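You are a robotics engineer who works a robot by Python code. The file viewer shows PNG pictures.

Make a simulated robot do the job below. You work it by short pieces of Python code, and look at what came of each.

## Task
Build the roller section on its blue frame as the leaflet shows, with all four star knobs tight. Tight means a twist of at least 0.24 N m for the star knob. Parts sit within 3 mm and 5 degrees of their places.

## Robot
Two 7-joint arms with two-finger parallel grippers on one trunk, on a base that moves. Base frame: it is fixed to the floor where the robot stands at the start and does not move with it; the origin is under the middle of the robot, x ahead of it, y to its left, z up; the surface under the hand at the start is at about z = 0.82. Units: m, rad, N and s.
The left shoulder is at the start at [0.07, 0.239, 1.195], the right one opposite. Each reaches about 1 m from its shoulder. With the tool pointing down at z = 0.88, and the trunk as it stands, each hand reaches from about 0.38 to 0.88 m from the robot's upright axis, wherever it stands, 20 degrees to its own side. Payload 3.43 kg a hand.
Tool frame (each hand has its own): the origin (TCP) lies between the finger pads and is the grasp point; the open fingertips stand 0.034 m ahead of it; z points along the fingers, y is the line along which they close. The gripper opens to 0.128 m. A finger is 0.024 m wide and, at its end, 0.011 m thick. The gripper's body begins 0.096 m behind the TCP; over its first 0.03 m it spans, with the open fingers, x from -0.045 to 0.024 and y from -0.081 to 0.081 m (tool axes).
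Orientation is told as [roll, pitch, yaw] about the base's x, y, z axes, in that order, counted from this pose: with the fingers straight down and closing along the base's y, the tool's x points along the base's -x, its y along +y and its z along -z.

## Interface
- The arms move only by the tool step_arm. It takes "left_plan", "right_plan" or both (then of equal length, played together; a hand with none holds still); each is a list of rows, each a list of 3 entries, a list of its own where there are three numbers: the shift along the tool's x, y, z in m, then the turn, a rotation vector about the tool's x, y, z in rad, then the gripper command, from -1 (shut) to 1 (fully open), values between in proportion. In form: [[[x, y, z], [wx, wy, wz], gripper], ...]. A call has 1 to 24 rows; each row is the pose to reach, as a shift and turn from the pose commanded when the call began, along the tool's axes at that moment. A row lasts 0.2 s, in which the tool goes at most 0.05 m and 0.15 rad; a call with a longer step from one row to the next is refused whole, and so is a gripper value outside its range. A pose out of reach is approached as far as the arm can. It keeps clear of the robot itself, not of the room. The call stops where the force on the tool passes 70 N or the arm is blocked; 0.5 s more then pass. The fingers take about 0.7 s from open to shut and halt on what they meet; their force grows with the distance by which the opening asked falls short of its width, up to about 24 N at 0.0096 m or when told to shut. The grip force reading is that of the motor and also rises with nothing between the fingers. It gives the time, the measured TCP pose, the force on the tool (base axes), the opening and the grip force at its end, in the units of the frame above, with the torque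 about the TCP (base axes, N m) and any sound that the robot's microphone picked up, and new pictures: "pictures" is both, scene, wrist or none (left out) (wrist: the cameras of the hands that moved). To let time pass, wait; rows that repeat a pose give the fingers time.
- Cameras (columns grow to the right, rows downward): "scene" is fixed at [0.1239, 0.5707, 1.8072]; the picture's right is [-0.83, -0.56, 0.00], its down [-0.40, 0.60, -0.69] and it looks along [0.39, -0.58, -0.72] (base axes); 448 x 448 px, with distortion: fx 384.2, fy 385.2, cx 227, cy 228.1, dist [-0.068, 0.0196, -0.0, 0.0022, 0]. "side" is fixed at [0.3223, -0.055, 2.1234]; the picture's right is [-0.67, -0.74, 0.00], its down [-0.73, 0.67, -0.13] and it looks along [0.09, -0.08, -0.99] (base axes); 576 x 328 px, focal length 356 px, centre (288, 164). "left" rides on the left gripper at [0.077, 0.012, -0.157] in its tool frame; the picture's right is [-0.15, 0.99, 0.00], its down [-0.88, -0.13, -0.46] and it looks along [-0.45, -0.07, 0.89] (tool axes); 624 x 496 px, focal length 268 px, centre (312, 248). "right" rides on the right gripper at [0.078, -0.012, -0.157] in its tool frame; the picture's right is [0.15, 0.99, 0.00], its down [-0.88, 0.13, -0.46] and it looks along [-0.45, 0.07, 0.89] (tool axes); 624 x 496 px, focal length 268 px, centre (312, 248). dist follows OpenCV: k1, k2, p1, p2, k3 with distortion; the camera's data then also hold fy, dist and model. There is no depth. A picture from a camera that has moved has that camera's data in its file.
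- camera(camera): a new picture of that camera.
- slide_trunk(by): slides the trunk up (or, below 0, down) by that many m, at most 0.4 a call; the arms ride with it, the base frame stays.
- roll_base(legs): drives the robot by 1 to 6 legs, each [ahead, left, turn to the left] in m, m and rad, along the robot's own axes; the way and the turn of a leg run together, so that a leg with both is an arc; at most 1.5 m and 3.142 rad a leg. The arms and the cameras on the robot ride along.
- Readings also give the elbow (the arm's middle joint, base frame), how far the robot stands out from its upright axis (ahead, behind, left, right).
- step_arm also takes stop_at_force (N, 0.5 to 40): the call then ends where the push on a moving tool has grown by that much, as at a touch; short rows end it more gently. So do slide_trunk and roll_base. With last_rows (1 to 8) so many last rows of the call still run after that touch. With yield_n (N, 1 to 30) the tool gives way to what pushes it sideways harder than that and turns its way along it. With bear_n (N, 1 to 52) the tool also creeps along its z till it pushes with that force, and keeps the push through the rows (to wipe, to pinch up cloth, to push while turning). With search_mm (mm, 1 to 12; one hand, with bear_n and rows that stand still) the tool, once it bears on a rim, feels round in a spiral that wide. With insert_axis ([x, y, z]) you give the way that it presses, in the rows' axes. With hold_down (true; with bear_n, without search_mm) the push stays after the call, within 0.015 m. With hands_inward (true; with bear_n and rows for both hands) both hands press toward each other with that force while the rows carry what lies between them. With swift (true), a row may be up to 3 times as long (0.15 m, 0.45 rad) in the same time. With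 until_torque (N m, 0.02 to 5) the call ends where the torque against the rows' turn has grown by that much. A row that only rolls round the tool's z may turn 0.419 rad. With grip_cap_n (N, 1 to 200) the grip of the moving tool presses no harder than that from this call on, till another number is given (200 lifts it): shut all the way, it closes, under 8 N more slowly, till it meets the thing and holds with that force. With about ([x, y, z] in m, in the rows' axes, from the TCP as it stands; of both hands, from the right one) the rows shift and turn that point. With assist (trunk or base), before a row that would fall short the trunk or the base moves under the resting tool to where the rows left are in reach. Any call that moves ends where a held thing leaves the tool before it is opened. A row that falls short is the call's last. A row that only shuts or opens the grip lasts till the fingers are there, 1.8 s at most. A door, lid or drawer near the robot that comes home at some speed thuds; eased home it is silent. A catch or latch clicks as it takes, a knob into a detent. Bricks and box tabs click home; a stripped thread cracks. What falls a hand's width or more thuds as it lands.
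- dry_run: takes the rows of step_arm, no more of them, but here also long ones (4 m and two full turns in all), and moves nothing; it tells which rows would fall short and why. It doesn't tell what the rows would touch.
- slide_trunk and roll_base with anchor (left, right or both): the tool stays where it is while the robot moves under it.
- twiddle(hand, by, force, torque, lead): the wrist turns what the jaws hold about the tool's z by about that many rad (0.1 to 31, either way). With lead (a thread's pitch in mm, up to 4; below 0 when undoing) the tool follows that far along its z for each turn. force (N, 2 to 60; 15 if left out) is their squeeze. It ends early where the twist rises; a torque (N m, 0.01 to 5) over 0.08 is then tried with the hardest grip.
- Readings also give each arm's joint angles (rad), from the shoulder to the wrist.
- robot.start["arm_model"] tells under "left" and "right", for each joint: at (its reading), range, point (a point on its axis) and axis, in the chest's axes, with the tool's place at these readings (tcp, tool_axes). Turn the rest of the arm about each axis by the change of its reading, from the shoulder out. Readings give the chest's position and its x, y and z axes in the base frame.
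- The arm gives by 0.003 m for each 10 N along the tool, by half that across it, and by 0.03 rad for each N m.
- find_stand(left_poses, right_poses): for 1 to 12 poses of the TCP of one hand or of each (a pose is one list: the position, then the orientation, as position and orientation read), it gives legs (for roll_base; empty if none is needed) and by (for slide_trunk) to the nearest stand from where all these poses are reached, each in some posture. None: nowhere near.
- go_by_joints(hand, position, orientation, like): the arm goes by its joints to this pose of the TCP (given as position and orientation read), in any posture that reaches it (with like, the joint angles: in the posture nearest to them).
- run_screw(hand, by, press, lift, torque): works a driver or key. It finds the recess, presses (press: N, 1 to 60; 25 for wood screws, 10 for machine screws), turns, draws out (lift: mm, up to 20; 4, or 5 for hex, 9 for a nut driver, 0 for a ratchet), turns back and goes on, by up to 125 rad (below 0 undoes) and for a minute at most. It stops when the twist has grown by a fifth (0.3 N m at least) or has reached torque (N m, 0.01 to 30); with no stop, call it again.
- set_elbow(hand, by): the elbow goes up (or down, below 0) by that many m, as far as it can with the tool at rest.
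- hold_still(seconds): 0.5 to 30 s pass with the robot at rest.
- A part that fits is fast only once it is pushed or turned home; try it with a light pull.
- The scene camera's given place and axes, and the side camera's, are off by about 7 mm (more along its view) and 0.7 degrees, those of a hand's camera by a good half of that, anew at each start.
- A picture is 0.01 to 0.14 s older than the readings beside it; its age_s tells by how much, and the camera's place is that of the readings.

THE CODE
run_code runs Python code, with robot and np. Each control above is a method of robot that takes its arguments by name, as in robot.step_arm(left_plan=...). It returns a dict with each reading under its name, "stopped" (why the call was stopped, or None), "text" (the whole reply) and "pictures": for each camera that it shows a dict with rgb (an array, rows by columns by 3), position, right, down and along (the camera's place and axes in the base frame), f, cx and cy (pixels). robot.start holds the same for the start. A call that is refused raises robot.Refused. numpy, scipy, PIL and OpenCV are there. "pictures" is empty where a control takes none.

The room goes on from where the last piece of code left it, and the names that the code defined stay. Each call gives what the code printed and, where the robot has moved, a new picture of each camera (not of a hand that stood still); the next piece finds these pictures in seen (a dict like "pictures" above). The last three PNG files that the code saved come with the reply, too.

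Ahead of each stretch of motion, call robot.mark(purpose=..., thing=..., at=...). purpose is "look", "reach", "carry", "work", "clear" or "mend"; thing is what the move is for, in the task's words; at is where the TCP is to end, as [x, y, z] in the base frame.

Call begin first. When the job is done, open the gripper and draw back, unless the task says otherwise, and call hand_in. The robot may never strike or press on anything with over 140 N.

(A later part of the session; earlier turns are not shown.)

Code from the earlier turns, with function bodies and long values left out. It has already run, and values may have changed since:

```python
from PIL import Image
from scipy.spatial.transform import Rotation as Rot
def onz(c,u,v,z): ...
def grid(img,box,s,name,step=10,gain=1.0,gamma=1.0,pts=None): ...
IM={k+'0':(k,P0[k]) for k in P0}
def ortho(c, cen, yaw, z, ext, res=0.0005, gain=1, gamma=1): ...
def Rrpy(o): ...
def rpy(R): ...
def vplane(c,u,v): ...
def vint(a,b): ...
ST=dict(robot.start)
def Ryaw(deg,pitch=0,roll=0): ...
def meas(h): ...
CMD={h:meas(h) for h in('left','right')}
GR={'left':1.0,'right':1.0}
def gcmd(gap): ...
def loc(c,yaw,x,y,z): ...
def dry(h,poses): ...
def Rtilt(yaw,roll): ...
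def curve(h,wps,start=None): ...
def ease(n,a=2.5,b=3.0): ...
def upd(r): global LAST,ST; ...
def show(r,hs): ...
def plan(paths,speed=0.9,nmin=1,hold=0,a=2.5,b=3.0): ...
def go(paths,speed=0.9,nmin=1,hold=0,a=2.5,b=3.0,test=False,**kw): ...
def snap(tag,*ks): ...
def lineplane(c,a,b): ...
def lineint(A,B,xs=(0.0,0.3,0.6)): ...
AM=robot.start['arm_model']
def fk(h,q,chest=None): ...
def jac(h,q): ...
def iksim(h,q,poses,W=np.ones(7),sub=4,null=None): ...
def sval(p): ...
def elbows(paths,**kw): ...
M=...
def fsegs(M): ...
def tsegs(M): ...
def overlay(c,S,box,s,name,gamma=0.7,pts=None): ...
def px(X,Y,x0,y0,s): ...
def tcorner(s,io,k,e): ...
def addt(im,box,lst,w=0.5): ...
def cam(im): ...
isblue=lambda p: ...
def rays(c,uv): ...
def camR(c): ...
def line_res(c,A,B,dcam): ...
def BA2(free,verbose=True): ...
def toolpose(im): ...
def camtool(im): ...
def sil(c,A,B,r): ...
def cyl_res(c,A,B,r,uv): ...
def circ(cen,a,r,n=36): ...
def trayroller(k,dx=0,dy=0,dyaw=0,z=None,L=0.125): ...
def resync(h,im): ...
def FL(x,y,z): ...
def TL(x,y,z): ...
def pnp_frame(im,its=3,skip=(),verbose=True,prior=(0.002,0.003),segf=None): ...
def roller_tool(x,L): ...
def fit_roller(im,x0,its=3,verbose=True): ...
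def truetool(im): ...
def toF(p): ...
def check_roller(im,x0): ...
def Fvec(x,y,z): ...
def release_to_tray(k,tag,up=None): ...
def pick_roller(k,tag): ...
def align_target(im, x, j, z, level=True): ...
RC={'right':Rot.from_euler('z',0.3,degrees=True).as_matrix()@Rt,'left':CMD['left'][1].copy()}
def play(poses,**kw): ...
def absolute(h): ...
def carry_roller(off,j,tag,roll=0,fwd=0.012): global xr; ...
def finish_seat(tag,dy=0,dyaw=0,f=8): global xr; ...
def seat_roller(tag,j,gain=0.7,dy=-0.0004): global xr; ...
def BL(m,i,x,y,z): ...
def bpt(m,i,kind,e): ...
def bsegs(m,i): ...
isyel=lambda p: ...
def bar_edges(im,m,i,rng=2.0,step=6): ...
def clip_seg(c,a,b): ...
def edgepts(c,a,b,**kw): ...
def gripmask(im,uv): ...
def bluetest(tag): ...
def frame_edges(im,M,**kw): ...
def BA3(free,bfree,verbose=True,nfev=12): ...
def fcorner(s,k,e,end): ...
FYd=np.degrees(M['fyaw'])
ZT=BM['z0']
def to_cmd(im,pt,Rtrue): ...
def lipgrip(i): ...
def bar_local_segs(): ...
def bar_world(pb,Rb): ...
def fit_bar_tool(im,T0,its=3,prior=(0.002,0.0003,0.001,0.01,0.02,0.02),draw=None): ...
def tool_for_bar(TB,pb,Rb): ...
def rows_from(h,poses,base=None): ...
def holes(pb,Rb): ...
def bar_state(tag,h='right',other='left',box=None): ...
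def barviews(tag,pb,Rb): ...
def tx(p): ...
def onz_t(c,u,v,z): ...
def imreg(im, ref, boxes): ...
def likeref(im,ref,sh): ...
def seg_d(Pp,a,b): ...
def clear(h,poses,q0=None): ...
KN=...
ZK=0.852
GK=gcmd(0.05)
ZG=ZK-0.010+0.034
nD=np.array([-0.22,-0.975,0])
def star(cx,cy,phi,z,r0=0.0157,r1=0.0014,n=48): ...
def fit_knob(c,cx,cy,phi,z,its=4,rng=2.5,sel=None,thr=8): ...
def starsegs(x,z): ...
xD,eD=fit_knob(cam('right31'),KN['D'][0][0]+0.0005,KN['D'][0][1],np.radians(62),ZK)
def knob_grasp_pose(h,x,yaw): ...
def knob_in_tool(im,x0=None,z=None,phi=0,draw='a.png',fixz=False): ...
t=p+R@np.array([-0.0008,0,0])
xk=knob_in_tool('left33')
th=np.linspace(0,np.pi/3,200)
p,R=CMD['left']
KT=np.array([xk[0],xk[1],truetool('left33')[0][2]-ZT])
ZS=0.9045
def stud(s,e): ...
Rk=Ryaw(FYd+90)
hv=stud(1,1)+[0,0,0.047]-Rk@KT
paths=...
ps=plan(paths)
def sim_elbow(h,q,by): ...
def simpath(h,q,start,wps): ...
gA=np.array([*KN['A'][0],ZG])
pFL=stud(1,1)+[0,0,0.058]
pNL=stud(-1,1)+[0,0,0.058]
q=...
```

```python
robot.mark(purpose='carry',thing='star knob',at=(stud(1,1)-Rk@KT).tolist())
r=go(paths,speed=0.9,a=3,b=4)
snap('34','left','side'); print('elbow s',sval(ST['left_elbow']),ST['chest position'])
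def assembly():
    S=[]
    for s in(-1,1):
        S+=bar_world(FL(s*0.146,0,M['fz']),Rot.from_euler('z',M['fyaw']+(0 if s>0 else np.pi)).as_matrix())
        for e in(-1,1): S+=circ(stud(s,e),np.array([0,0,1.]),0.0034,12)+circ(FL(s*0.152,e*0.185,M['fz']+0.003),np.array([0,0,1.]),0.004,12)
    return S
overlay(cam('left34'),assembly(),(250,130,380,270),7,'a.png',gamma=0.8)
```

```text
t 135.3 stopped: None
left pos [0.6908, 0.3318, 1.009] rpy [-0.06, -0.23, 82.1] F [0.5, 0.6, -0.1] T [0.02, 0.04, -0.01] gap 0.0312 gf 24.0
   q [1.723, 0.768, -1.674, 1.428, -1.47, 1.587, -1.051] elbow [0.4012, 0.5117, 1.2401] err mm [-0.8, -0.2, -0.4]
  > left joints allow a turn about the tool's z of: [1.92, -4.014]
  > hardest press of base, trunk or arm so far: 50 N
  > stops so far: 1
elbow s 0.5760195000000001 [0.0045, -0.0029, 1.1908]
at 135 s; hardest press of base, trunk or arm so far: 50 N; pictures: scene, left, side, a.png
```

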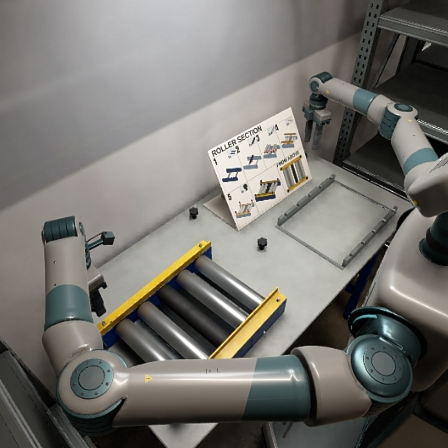

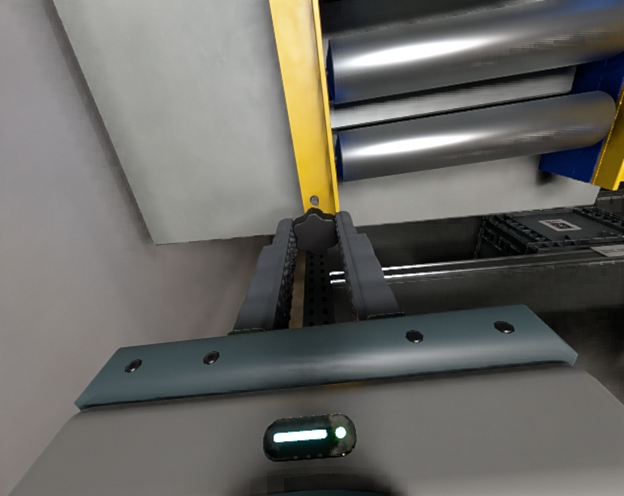

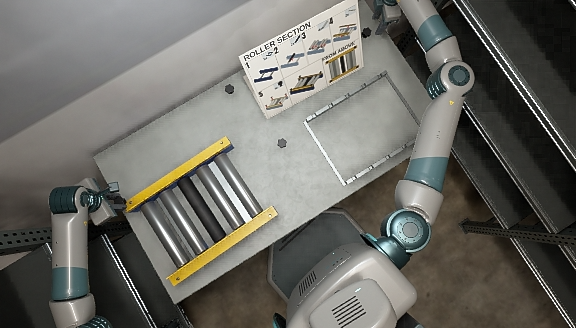

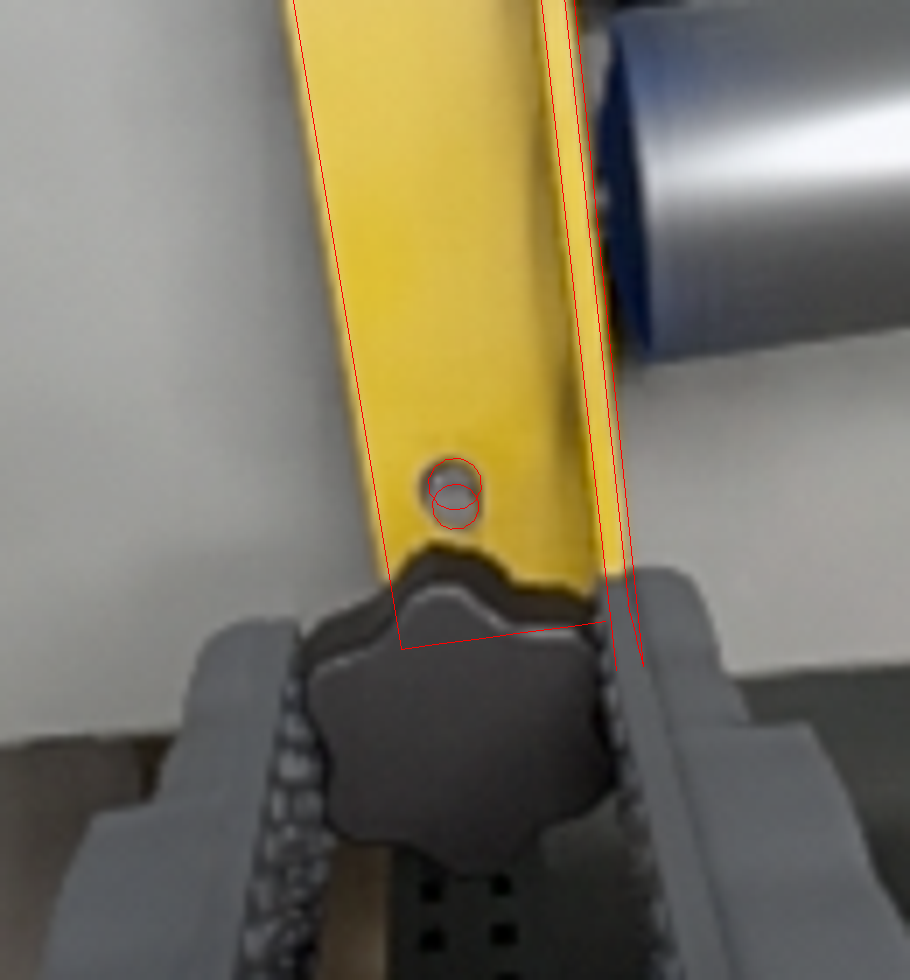

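```python
def foot(im): p,R=truetool(im); return p+R@KT
print('foot-stud mm',np.round((foot('left34')-stud(1,1))*1000,1))
st=onz(cam('left34'),*px(455,506,250,130,7),ZS); print(np.round((st-stud(1,1))*1000,1))
resync('left','left34'); t,Rn=to_cmd('left34',st+[0,0,0.003]-Rk@KT,Rk)
go({'left':[(t,Rn,-1)]},nmin=5)
snap('35','left'); print('foot-stud mm',np.round((foot('left35')-st)*1000,1))
overlay(cam('left35'),assembly(),(250,100,380,270),6,'a.png',gamma=0.8)
```

```text
foot-stud mm [ 0.3 -0.4 45.8]
[ 0.1 -0.1  0. ]
t 136.7 stopped: None
left pos [0.6906, 0.332, 0.9655] rpy [0.0, 0.4, 82.1] F [0.1, 0.1, -1.0] T [0.0, 0.04, 0.02] gap 0.0312 gf 23.7
   q [1.677, 0.771, -1.709, 1.429, -1.482, 1.511, -1.056] elbow [0.3994, 0.5161, 1.2204] err mm [-1.0, 0.1, 0.1]
  > left joints allow a turn about the tool's z of: [1.92, -4.014]
  > hardest press of base, trunk or arm so far: 50 N
  > stops so far: 1
foot-stud mm [-0.   0.   3.7]
at 137 s; hardest press of base, trunk or arm so far: 50 N; pictures: scene, left, side, a.png
```

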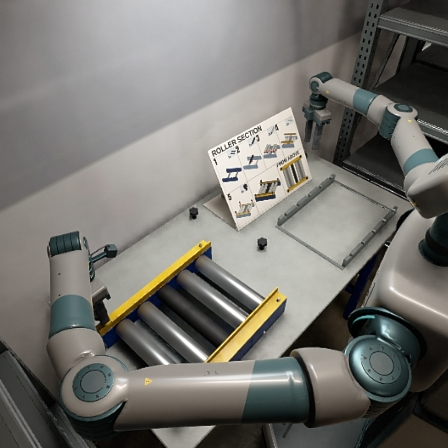

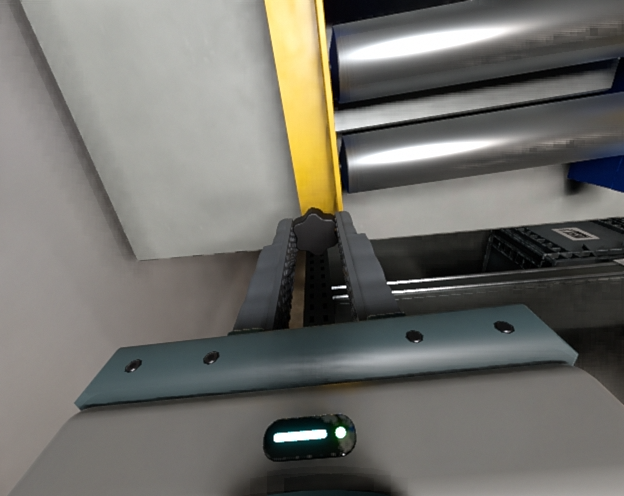

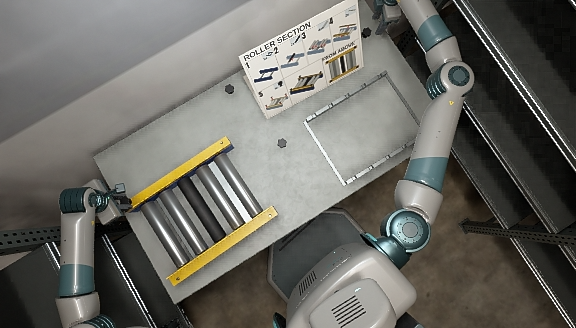

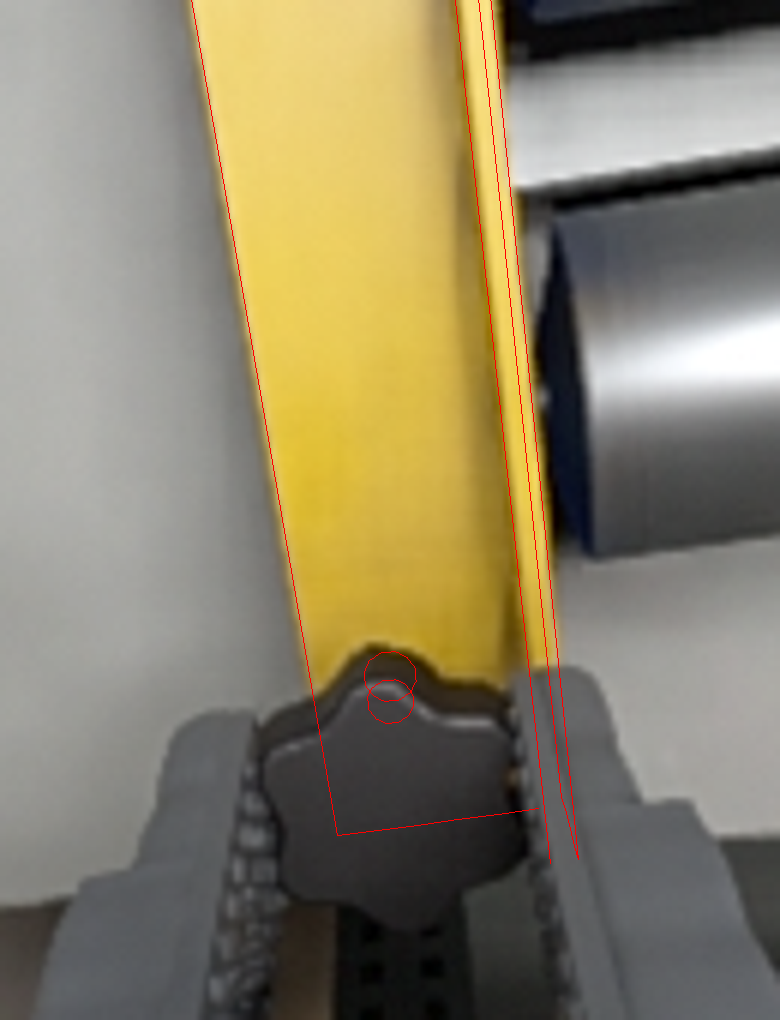

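```python
resync('left','left35'); p,R=CMD['left']
r=play({'left':[(p-[0,0,0.002*k],R,-1) for k in range(1,7)]},stop_at_force=5)
snap('36','left','side','scene'); print('foot-stud mm',np.round((foot('left36')-st)*1000,1))
overlay(cam('left36'),assembly(),(250,100,380,270),6,'a.png',gamma=0.8)
```

```text
t 138.1 stopped: stopped in row 4 (left hand): the force on the tool changed by as much as was asked; the commanded pose now lies on the row's line, as far along as the tool got
left pos [0.6906, 0.3325, 0.9646] rpy [-0.17, 0.34, 82.05] F [-0.3, 0.3, 0.0] T [-0.02, -0.04, 0.0] gap 0.0312 gf 23.2
   q [1.676, 0.775, -1.709, 1.436, -1.485, 1.508, -1.052] elbow [0.3988, 0.5166, 1.219] err mm [0.0, 0.0, 0.0]
  > left joints allow a turn about the tool's z of: [1.92, -4.014]
  > hardest press of base, trunk or arm so far: 50 N
  > stops so far: 1
  > stopped in row 4 (left hand): the force on the tool changed by as much as was asked; the commanded pose now lies on the row's line, as far along as the tool got
foot-stud mm [-1.1 -0.2  2.1]
at 138 s; hardest press of base, trunk or arm so far: 50 N; pictures: scene, side, a.png
```

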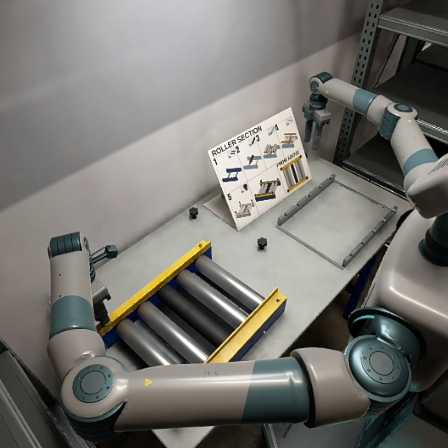

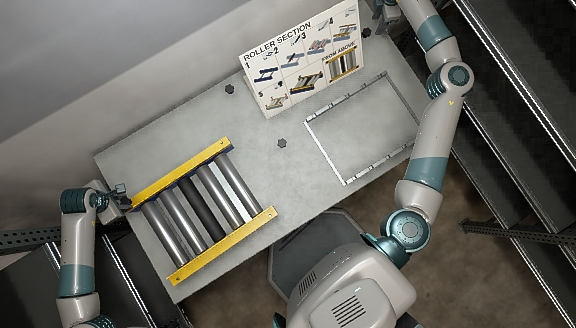

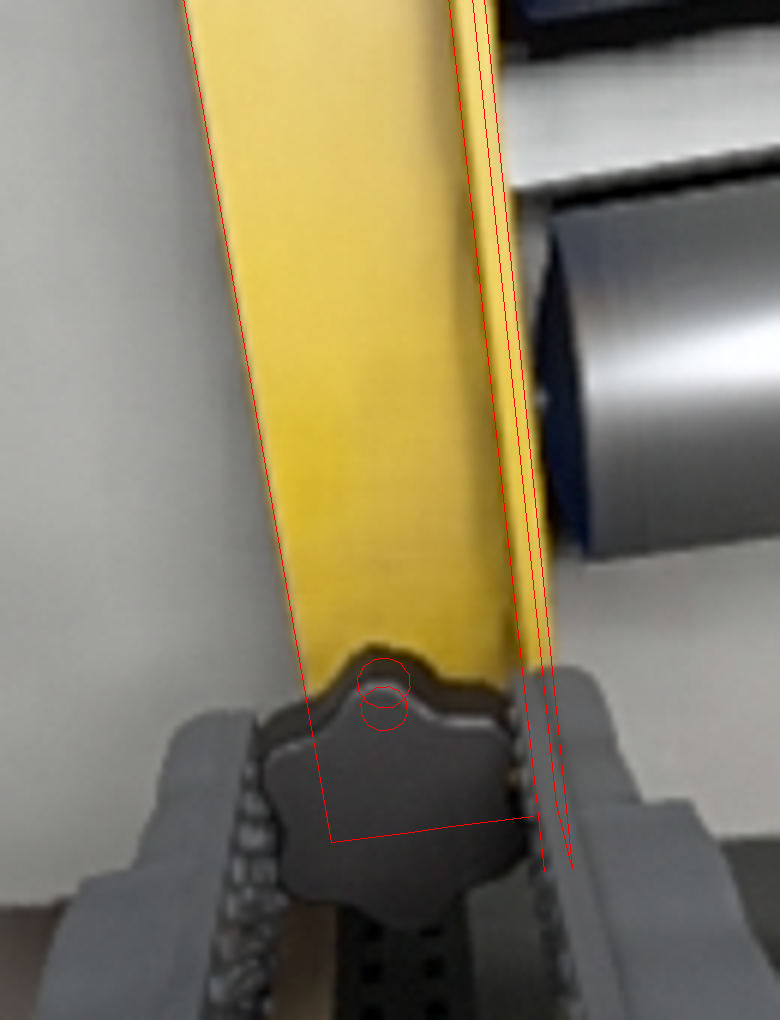

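```python
resync('left','left36'); p,R=CMD['left']
robot.mark(purpose='work',thing='star knob',at=(p-[0,0,0.003]).tolist())
r=play({'left':[(p,R,-1)]*3},bear_n=8,search_mm=2.5)
snap('37','left','side','scene'); print('foot-stud mm',np.round((foot('left37')-st)*1000,1))
overlay(cam('left37'),assembly(),(250,100,380,270),6,'a.png',gamma=0.8)
```

```text
t 142.6 stopped: stopped in row 3 (left hand): it sank and bears again, or is held from two sides; the commanded pose is now the measured one
left pos [0.6915, 0.3341, 0.9586] rpy [0.11, 0.46, 81.99] F [-2.5, -0.2, 2.6] T [-0.03, 0.03, 0.0] gap 0.0312 gf 24.2
   q [1.662, 0.775, -1.703, 1.428, -1.491, 1.506, -1.059] elbow [0.3987, 0.5139, 1.2171] err mm [0.0, 0.0, 0.0]
  > left joints allow a turn about the tool's z of: [1.92, -4.014]
  > the left tool went since the first touch: [0.0007, 0.0015, -0.0059]
  > hardest press of base, trunk or arm so far: 50 N
  > stops so far: 1
  > stopped in row 3 (left hand): it sank and bears again, or is held from two sides; the commanded pose is now the measured one
foot-stud mm [ 0.5  1.7 -3.2]
at 143 s; hardest press of base, trunk or arm so far: 50 N; pictures: scene, left, side, a.png
```

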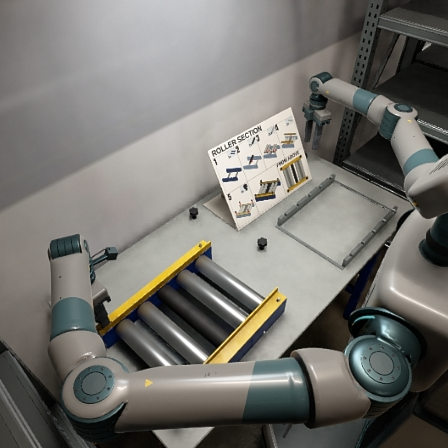

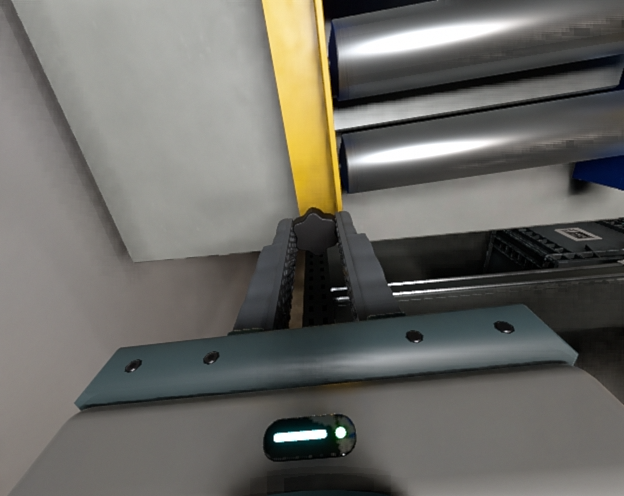

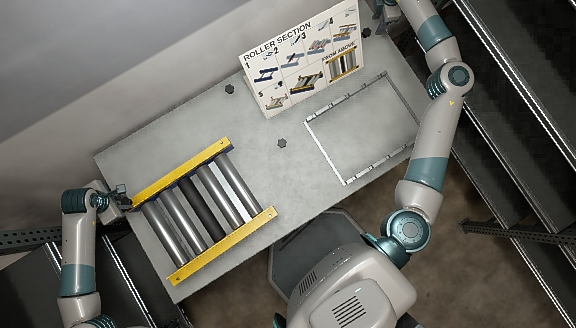

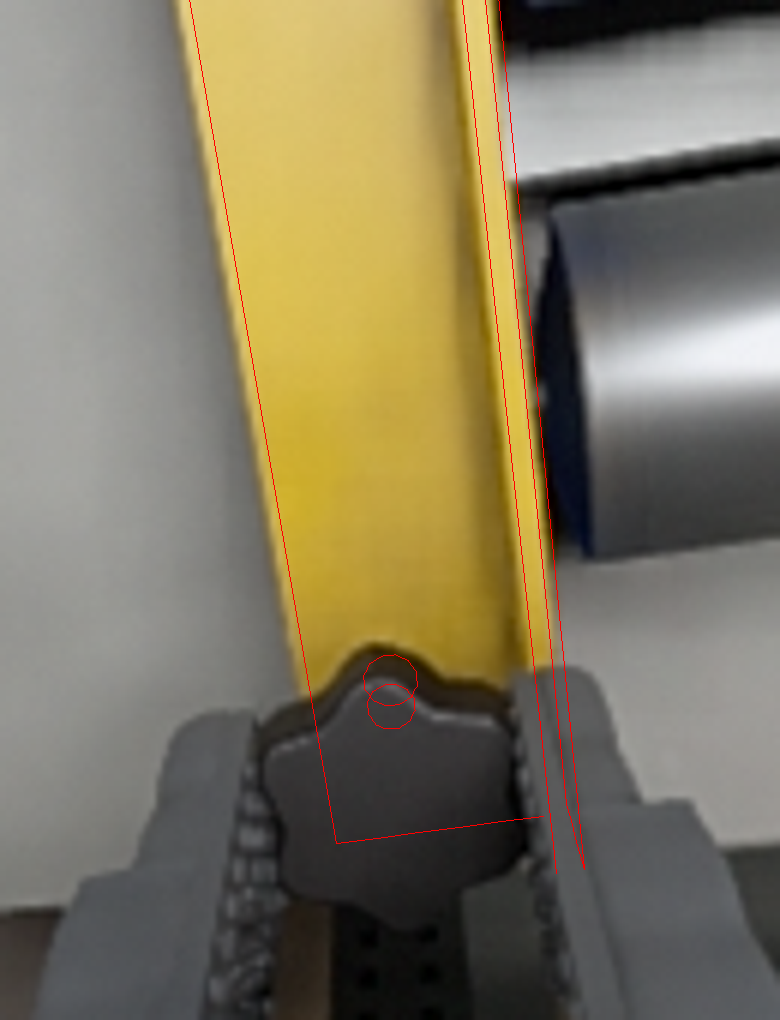

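```python
def twid(h,by,lead=1.25,torque=0.35,force=15):
    r=robot.twiddle(hand=h,by=by,force=force,torque=torque,lead=lead); upd(r)
    CMD[h]=meas(h); RC[h]=CMD[h][1].copy(); GR[h]=gcmd(r[h+'_finger_gap']); show(r,[h]); return r
robot.mark(purpose='work',thing='star knob',at=(stud(1,1)+[0,0,0.047]).tolist())
r=twid('left',12.6)
snap('38','left','side','scene'); print('elbow s',sval(ST['left_elbow']))
overlay(cam('left38'),assembly(),(220,130,420,290),5,'a.png',gamma=0.7)
```

```text
t 189.2 stopped: None
left pos [0.6926, 0.3315, 0.9565] rpy [0.69, 1.03, 80.67] F [0.6, 0.3, 0.4] T [0.01, -0.03, 0.0] gap 0.0483 gf 0.0
   q [1.443, 0.761, -1.333, 1.415, -1.667, 1.702, -1.091] elbow [0.4027, 0.5101, 1.1525] err mm [0.0, 0.0, 0.0]
  > hardest press of base, trunk or arm so far: 50 N
  > stops so far: 1
  > fingers rolled: 12.601
  > strokes: 6
elbow s 0.5747197
at 189 s; hardest press of base, trunk or arm so far: 50 N; pictures: scene, left, side, a.png
```

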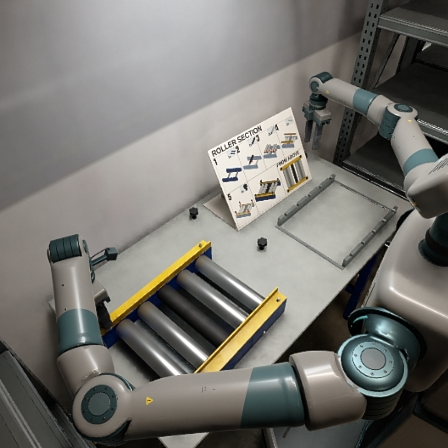

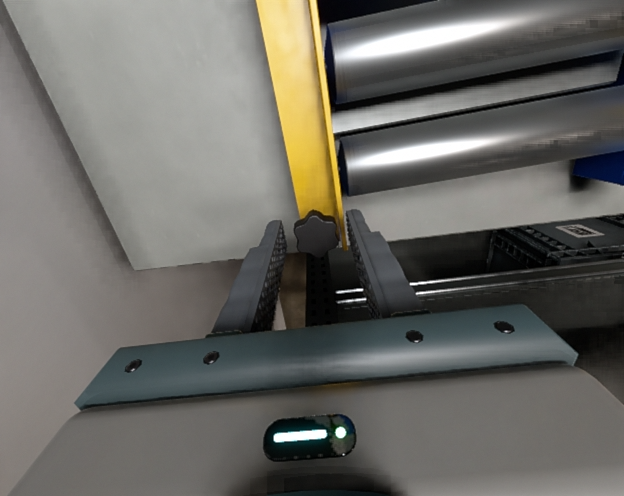

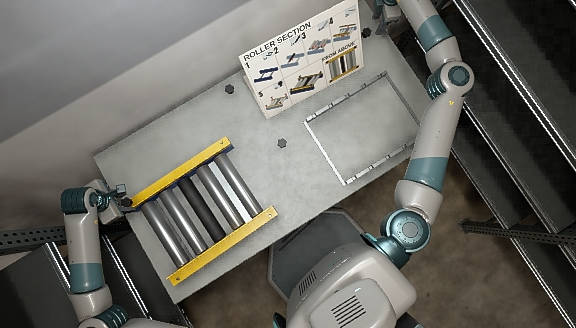

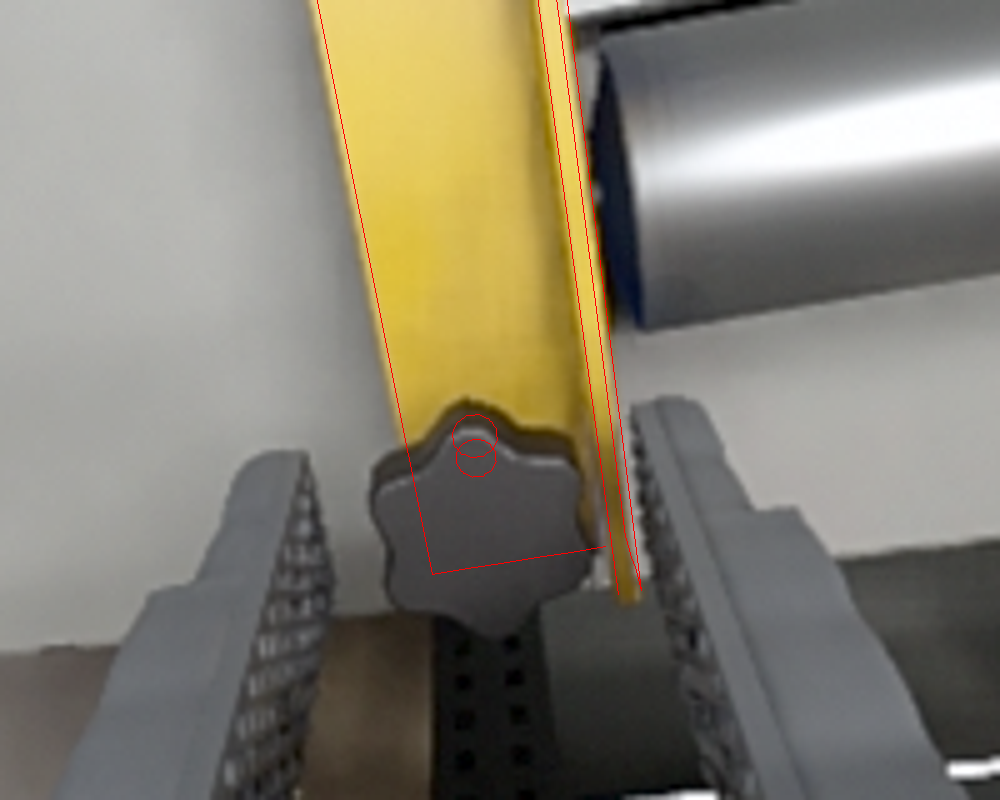

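```python
xk2=knob_in_tool('left38',draw='b.png')
r=twid('left',31)
snap('39','left','side','scene'); print('elbow s',sval(ST['left_elbow']))
xk2=knob_in_tool('left39',draw='b.png')
overlay(cam('left39'),assembly(),(170,100,470,320),3,'a.png',gamma=0.7)
```

```text
knob [0.0001 0.0019] phi -0.4 [17.87  1.47] 60
off the axis mm [-0.5  1.1]
t 244.1 stopped: the twist at the wrist rose to the torque asked for
left pos [0.6914, 0.3321, 0.9553] rpy [0.46, 1.15, 70.24] F [-0.3, -0.4, 0.0] T [0.02, 0.0, -0.03] gap 0.0484 gf 0.1
   q [1.396, 0.75, -1.257, 1.412, -1.709, 1.742, -1.279] elbow [0.4027, 0.507, 1.143] err mm [0.0, 0.0, 0.0]
  > hardest press of base, trunk or arm so far: 50 N
  > stops so far: 1
  > fingers rolled: 12.985
  > strokes: 6
  > stopped: the twist at the wrist rose to the torque asked for
elbow s 0.5716724
knob [0.0009 0.0015] phi 0.8 [17.56  1.42] 65
off the axis mm [0.3 0.7]
at 244 s; hardest press of base, trunk or arm so far: 50 N; pictures: scene, left, side, b.png, a.png
```

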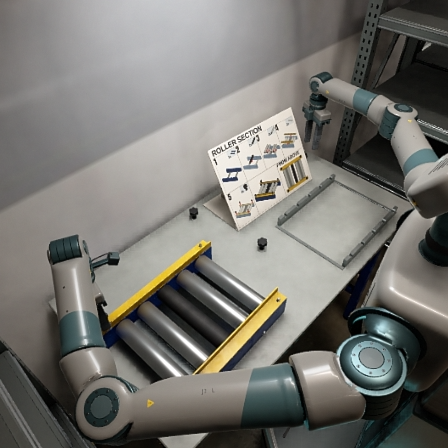

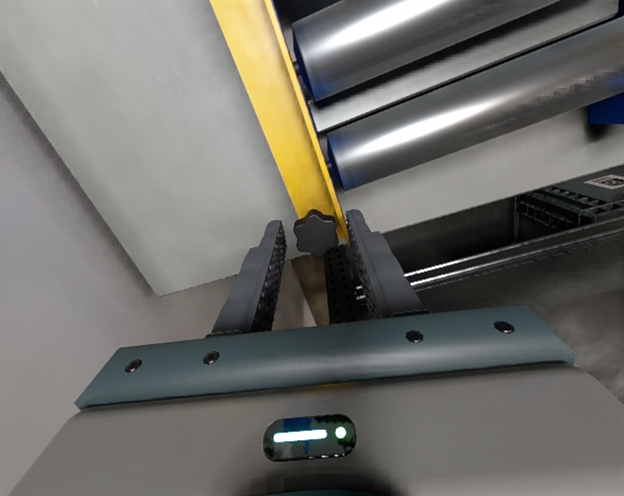

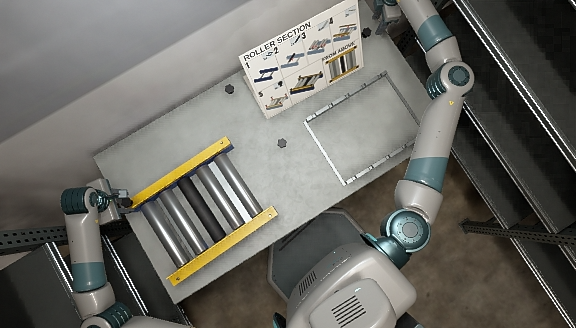

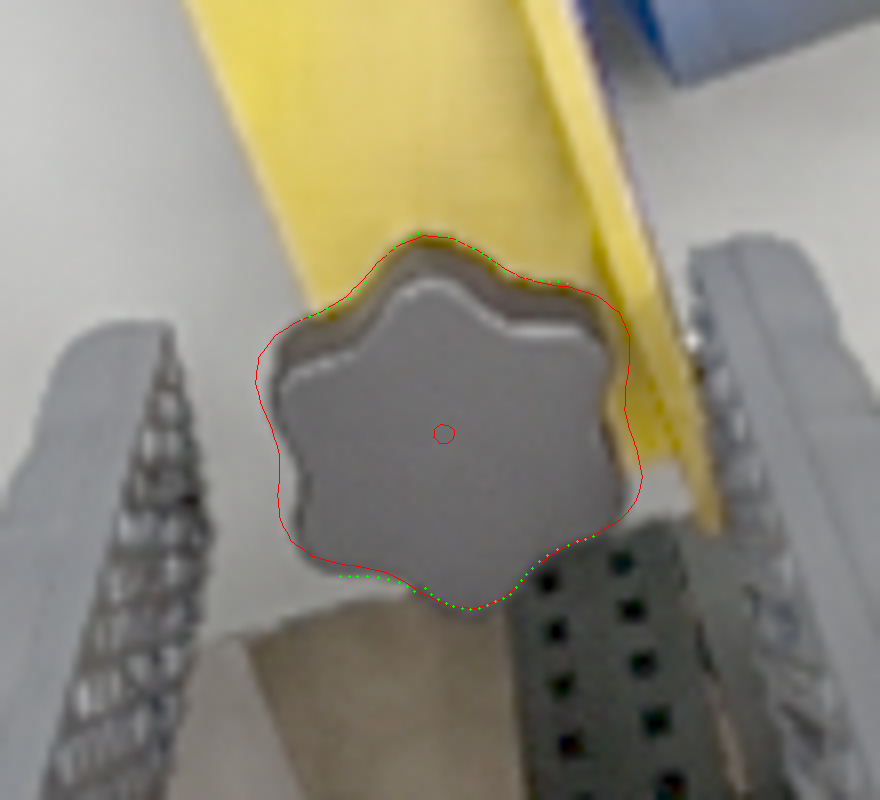

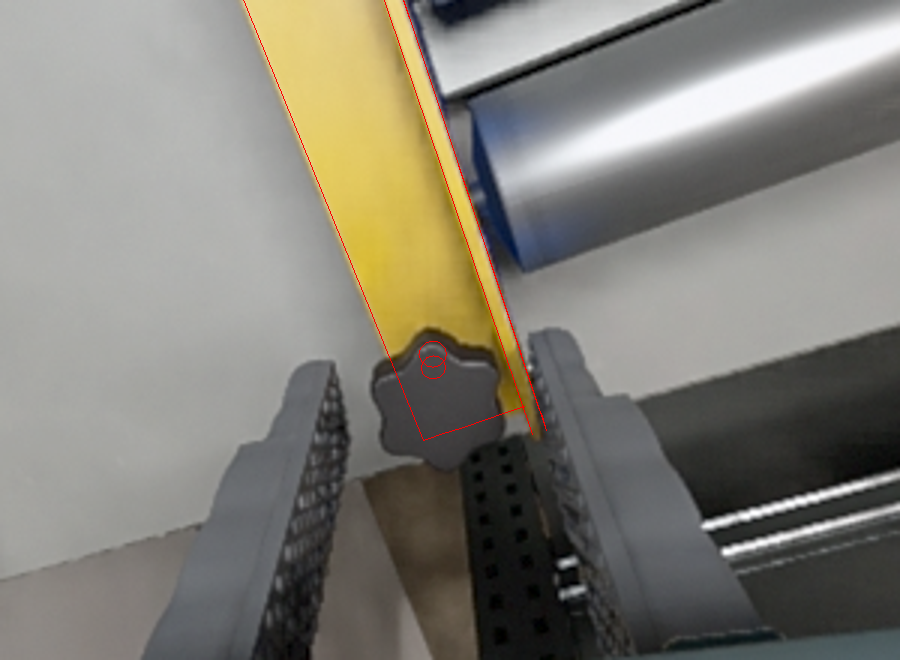

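```python
xD,eD=fit_knob(cam('right39' if 'right39' in IM else 'right31'),*xD[:3],ZK)
g,Rg=knob_grasp_pose('right',xD,62.0)
resync('right','right31'); t,Rn=to_cmd('right31',g,Rg)
resync('left','left39'); absolute('left'); p,R=CMD['left']
wL=np.array([0.66,0.20,1.0])
paths={'right':[(t+nD*0.006+[0,0,0.025],Rn,GK),(t,Rn,GK)],'left':[(p+[0,0,0.035],R,GK),(p+[-0.012,-0.05,0.05],Ryaw(50),GK),(wL,Ryaw(8),GK)]}
ps=plan(paths); clear('right',ps['right']); clear('left',ps['left'])
r=go(paths,test=True)
if 'every row' in r['text']:
    robot.mark(purpose='reach',thing='star knob',at=g.tolist())
    go(paths)
    snap('40','right','left','side','scene'); print(toolpose('right40')[0]-t)
    xk=knob_in_tool('right40')
    def knobsegs(c,s,e,zb=None):
        zb=M['fz']+0.003 if zb is None else zb; P0_=FL(s*0.152,e*0.185,zb); up_=np.array([0,0,1.])
        return circ(P0_,up_,0.008,16)+circ(P0_+[0,0,0.035],up_,0.0174,24)
    overlay(cam('left40'),assembly()+knobsegs(None,1,1),(400,170,540,300),7,'b.png',gamma=0.6)
```

```text
knob [ 0.608  -0.7153] phi 62.4 [15.55  1.54] 86
fore,barrel,hand,wall min mm [49. 32. 13. 61.] end [49. 32. 13. 61.] elbow s [-0.558 -0.546] q [ 1.36  1.1  -1.44  0.89 -1.61  1.47  1.84] elbow [ 0.288 -0.609  1.148]
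fore,barrel,hand,wall min mm [450. 439. 387. 168.] end [450. 439. 387. 187.] elbow s [0.523 0.569] q [ 1.47  0.59 -1.28  1.57 -1.66  1.8  -2.04] elbow [0.445 0.45  1.162]
12 rows every row is in reach
t 246.9 stopped: None
right pos [0.6105, -0.7163, 0.8777] rpy [0.23, 0.29, 61.76] F [0.5, -0.4, 1.2] T [0.02, -0.02, -0.01] gap 0.0486 gf 0.1
   q [1.349, 1.105, -1.407, 0.895, -1.63, 1.48, 1.847] elbow [0.285, -0.609, 1.1502] err mm [2.6, -2.4, 0.7]
left pos [0.6605, 0.1992, 1.0013] rpy [0.06, -0.11, 8.37] F [-0.4, -0.5, 0.2] T [0.03, -0.04, 0.02] gap 0.0496 gf 0.0
   q [1.494, 0.604, -1.319, 1.588, -1.637, 1.773, -2.023] elbow [0.441, 0.4568, 1.1735] err mm [0.5, -0.8, 1.3]
  > left joints allow a turn about the tool's z of: [0.873, -5.061]
  > right joints allow a turn about the tool's z of: [1.047, -4.712]
  > hardest press of base, trunk or arm so far: 50 N
  > stops so far: 1
[ 0.00156241 -0.00037317  0.00115707]
knob [ 0.0043 -0.0001] phi 16.5 [15.7   1.43] 15
off the axis mm [3.  0.6]
at 247 s; hardest press of base, trunk or arm so far: 50 N; pictures: scene, right, left, side, a.png, b.png
```

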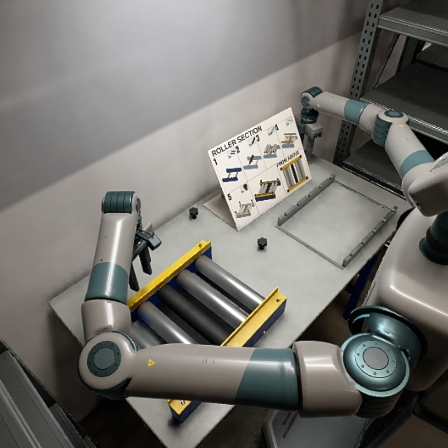

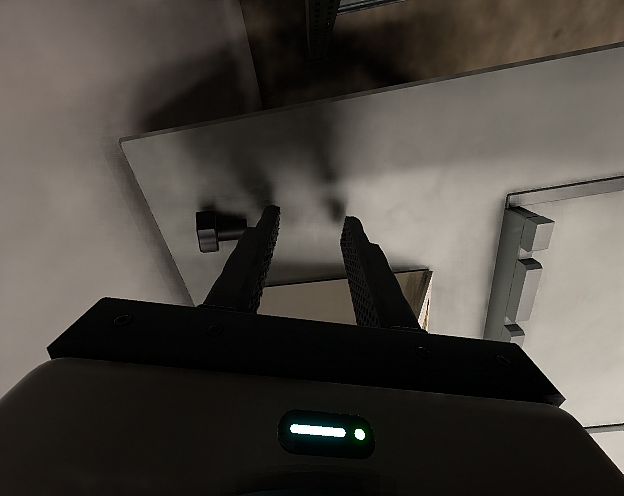

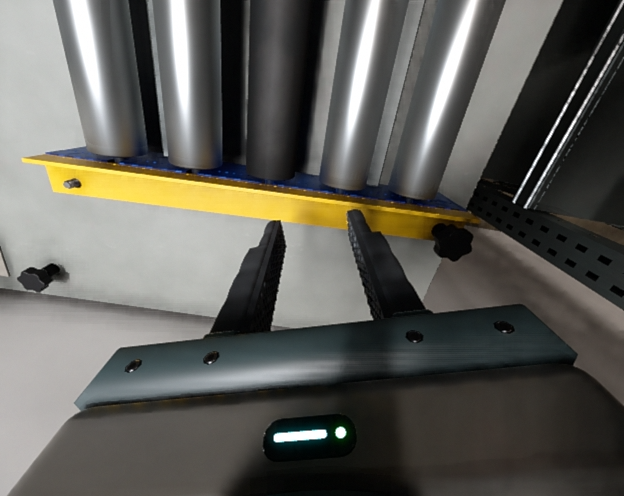

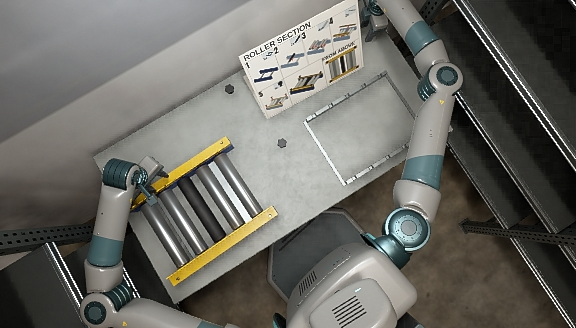

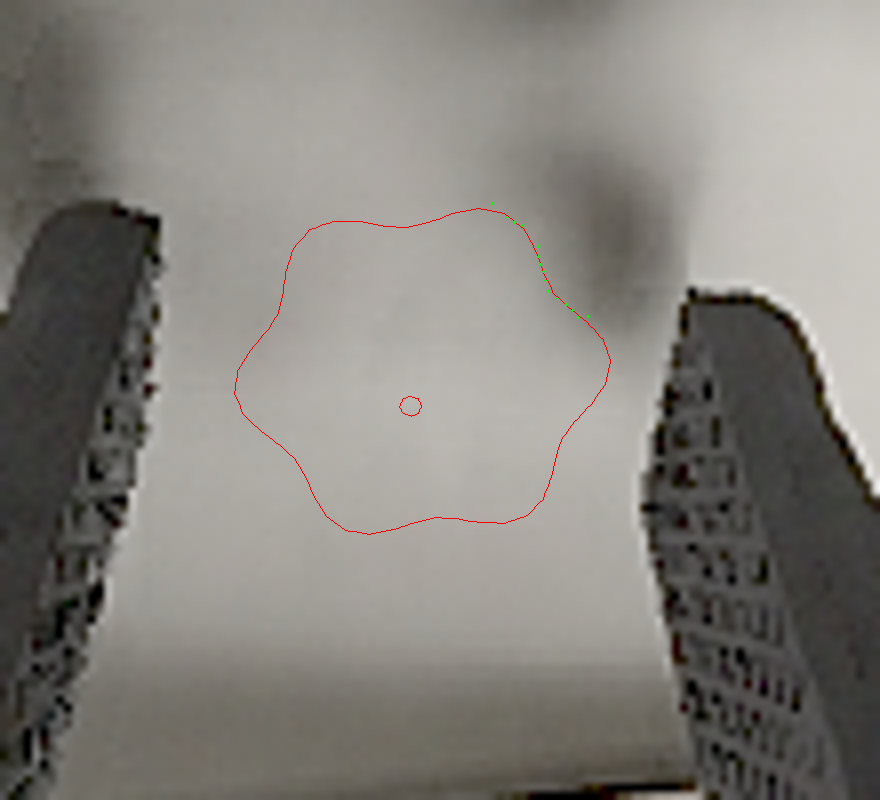

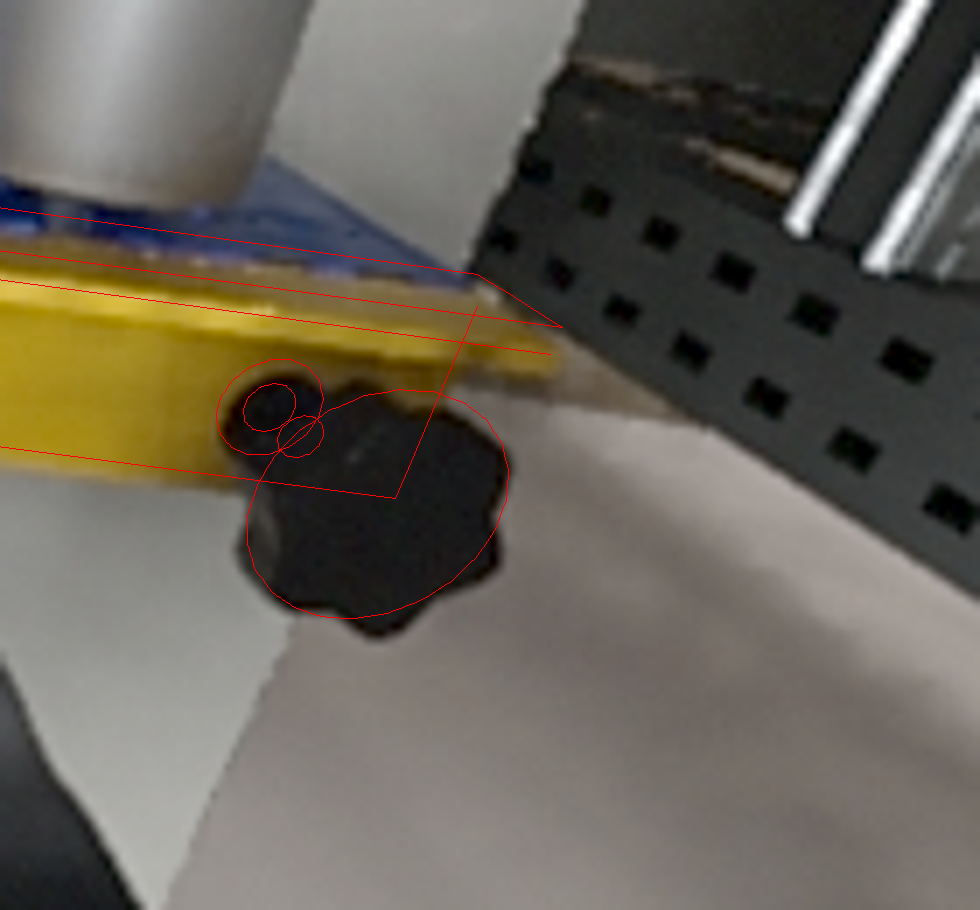

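```python
snap('41','right')
a=overlay(cam('side39'),[],(340,0,400,60),9,None,gamma=0.6);b=overlay(cam('side40'),[],(340,0,400,60),9,None,gamma=0.6)
c=overlay(cam('scene39'),[],(280,120,340,180),9,None,gamma=0.6);d=overlay(cam('scene40'),[],(280,120,340,180),9,None,gamma=0.6)
Image.fromarray(np.vstack([np.hstack([a,b]),np.hstack([c,d])])).save('a.png')
grid(cam('right41')['rgb'],(180,190,290,275),11,'b.png',gamma=0.45)
c=cam('right41')
for uv in((207,231),(243,226)): q=onz(c,*uv,ZT+0.0158); print(np.round(q,4),round(tx(q),3),round(sval(q),3))
print(onz(c,120,140,ZT),tx(onz(c,120,140,ZT)),sval(onz(c,120,140,ZT)))
print(ST['chest position'],ST['chest axes'])
```

```text
[ 0.6923 -0.7357  0.8325] 0.814 -0.597
[ 0.6628 -0.7296  0.8325] 0.784 -0.597
[ 0.72452215 -0.81928527  0.81665703] 0.8613151972654682 -0.6734943917511056
[0.0054, -0.0018, 1.1933] [[1.0, -0.0033, -0.0043], [0.0033, 1.0, 0.0014], [0.0043, -0.0014, 1.0]]
at 247 s; hardest press of base, trunk or arm so far: 50 N; pictures: a.png, b.png
```

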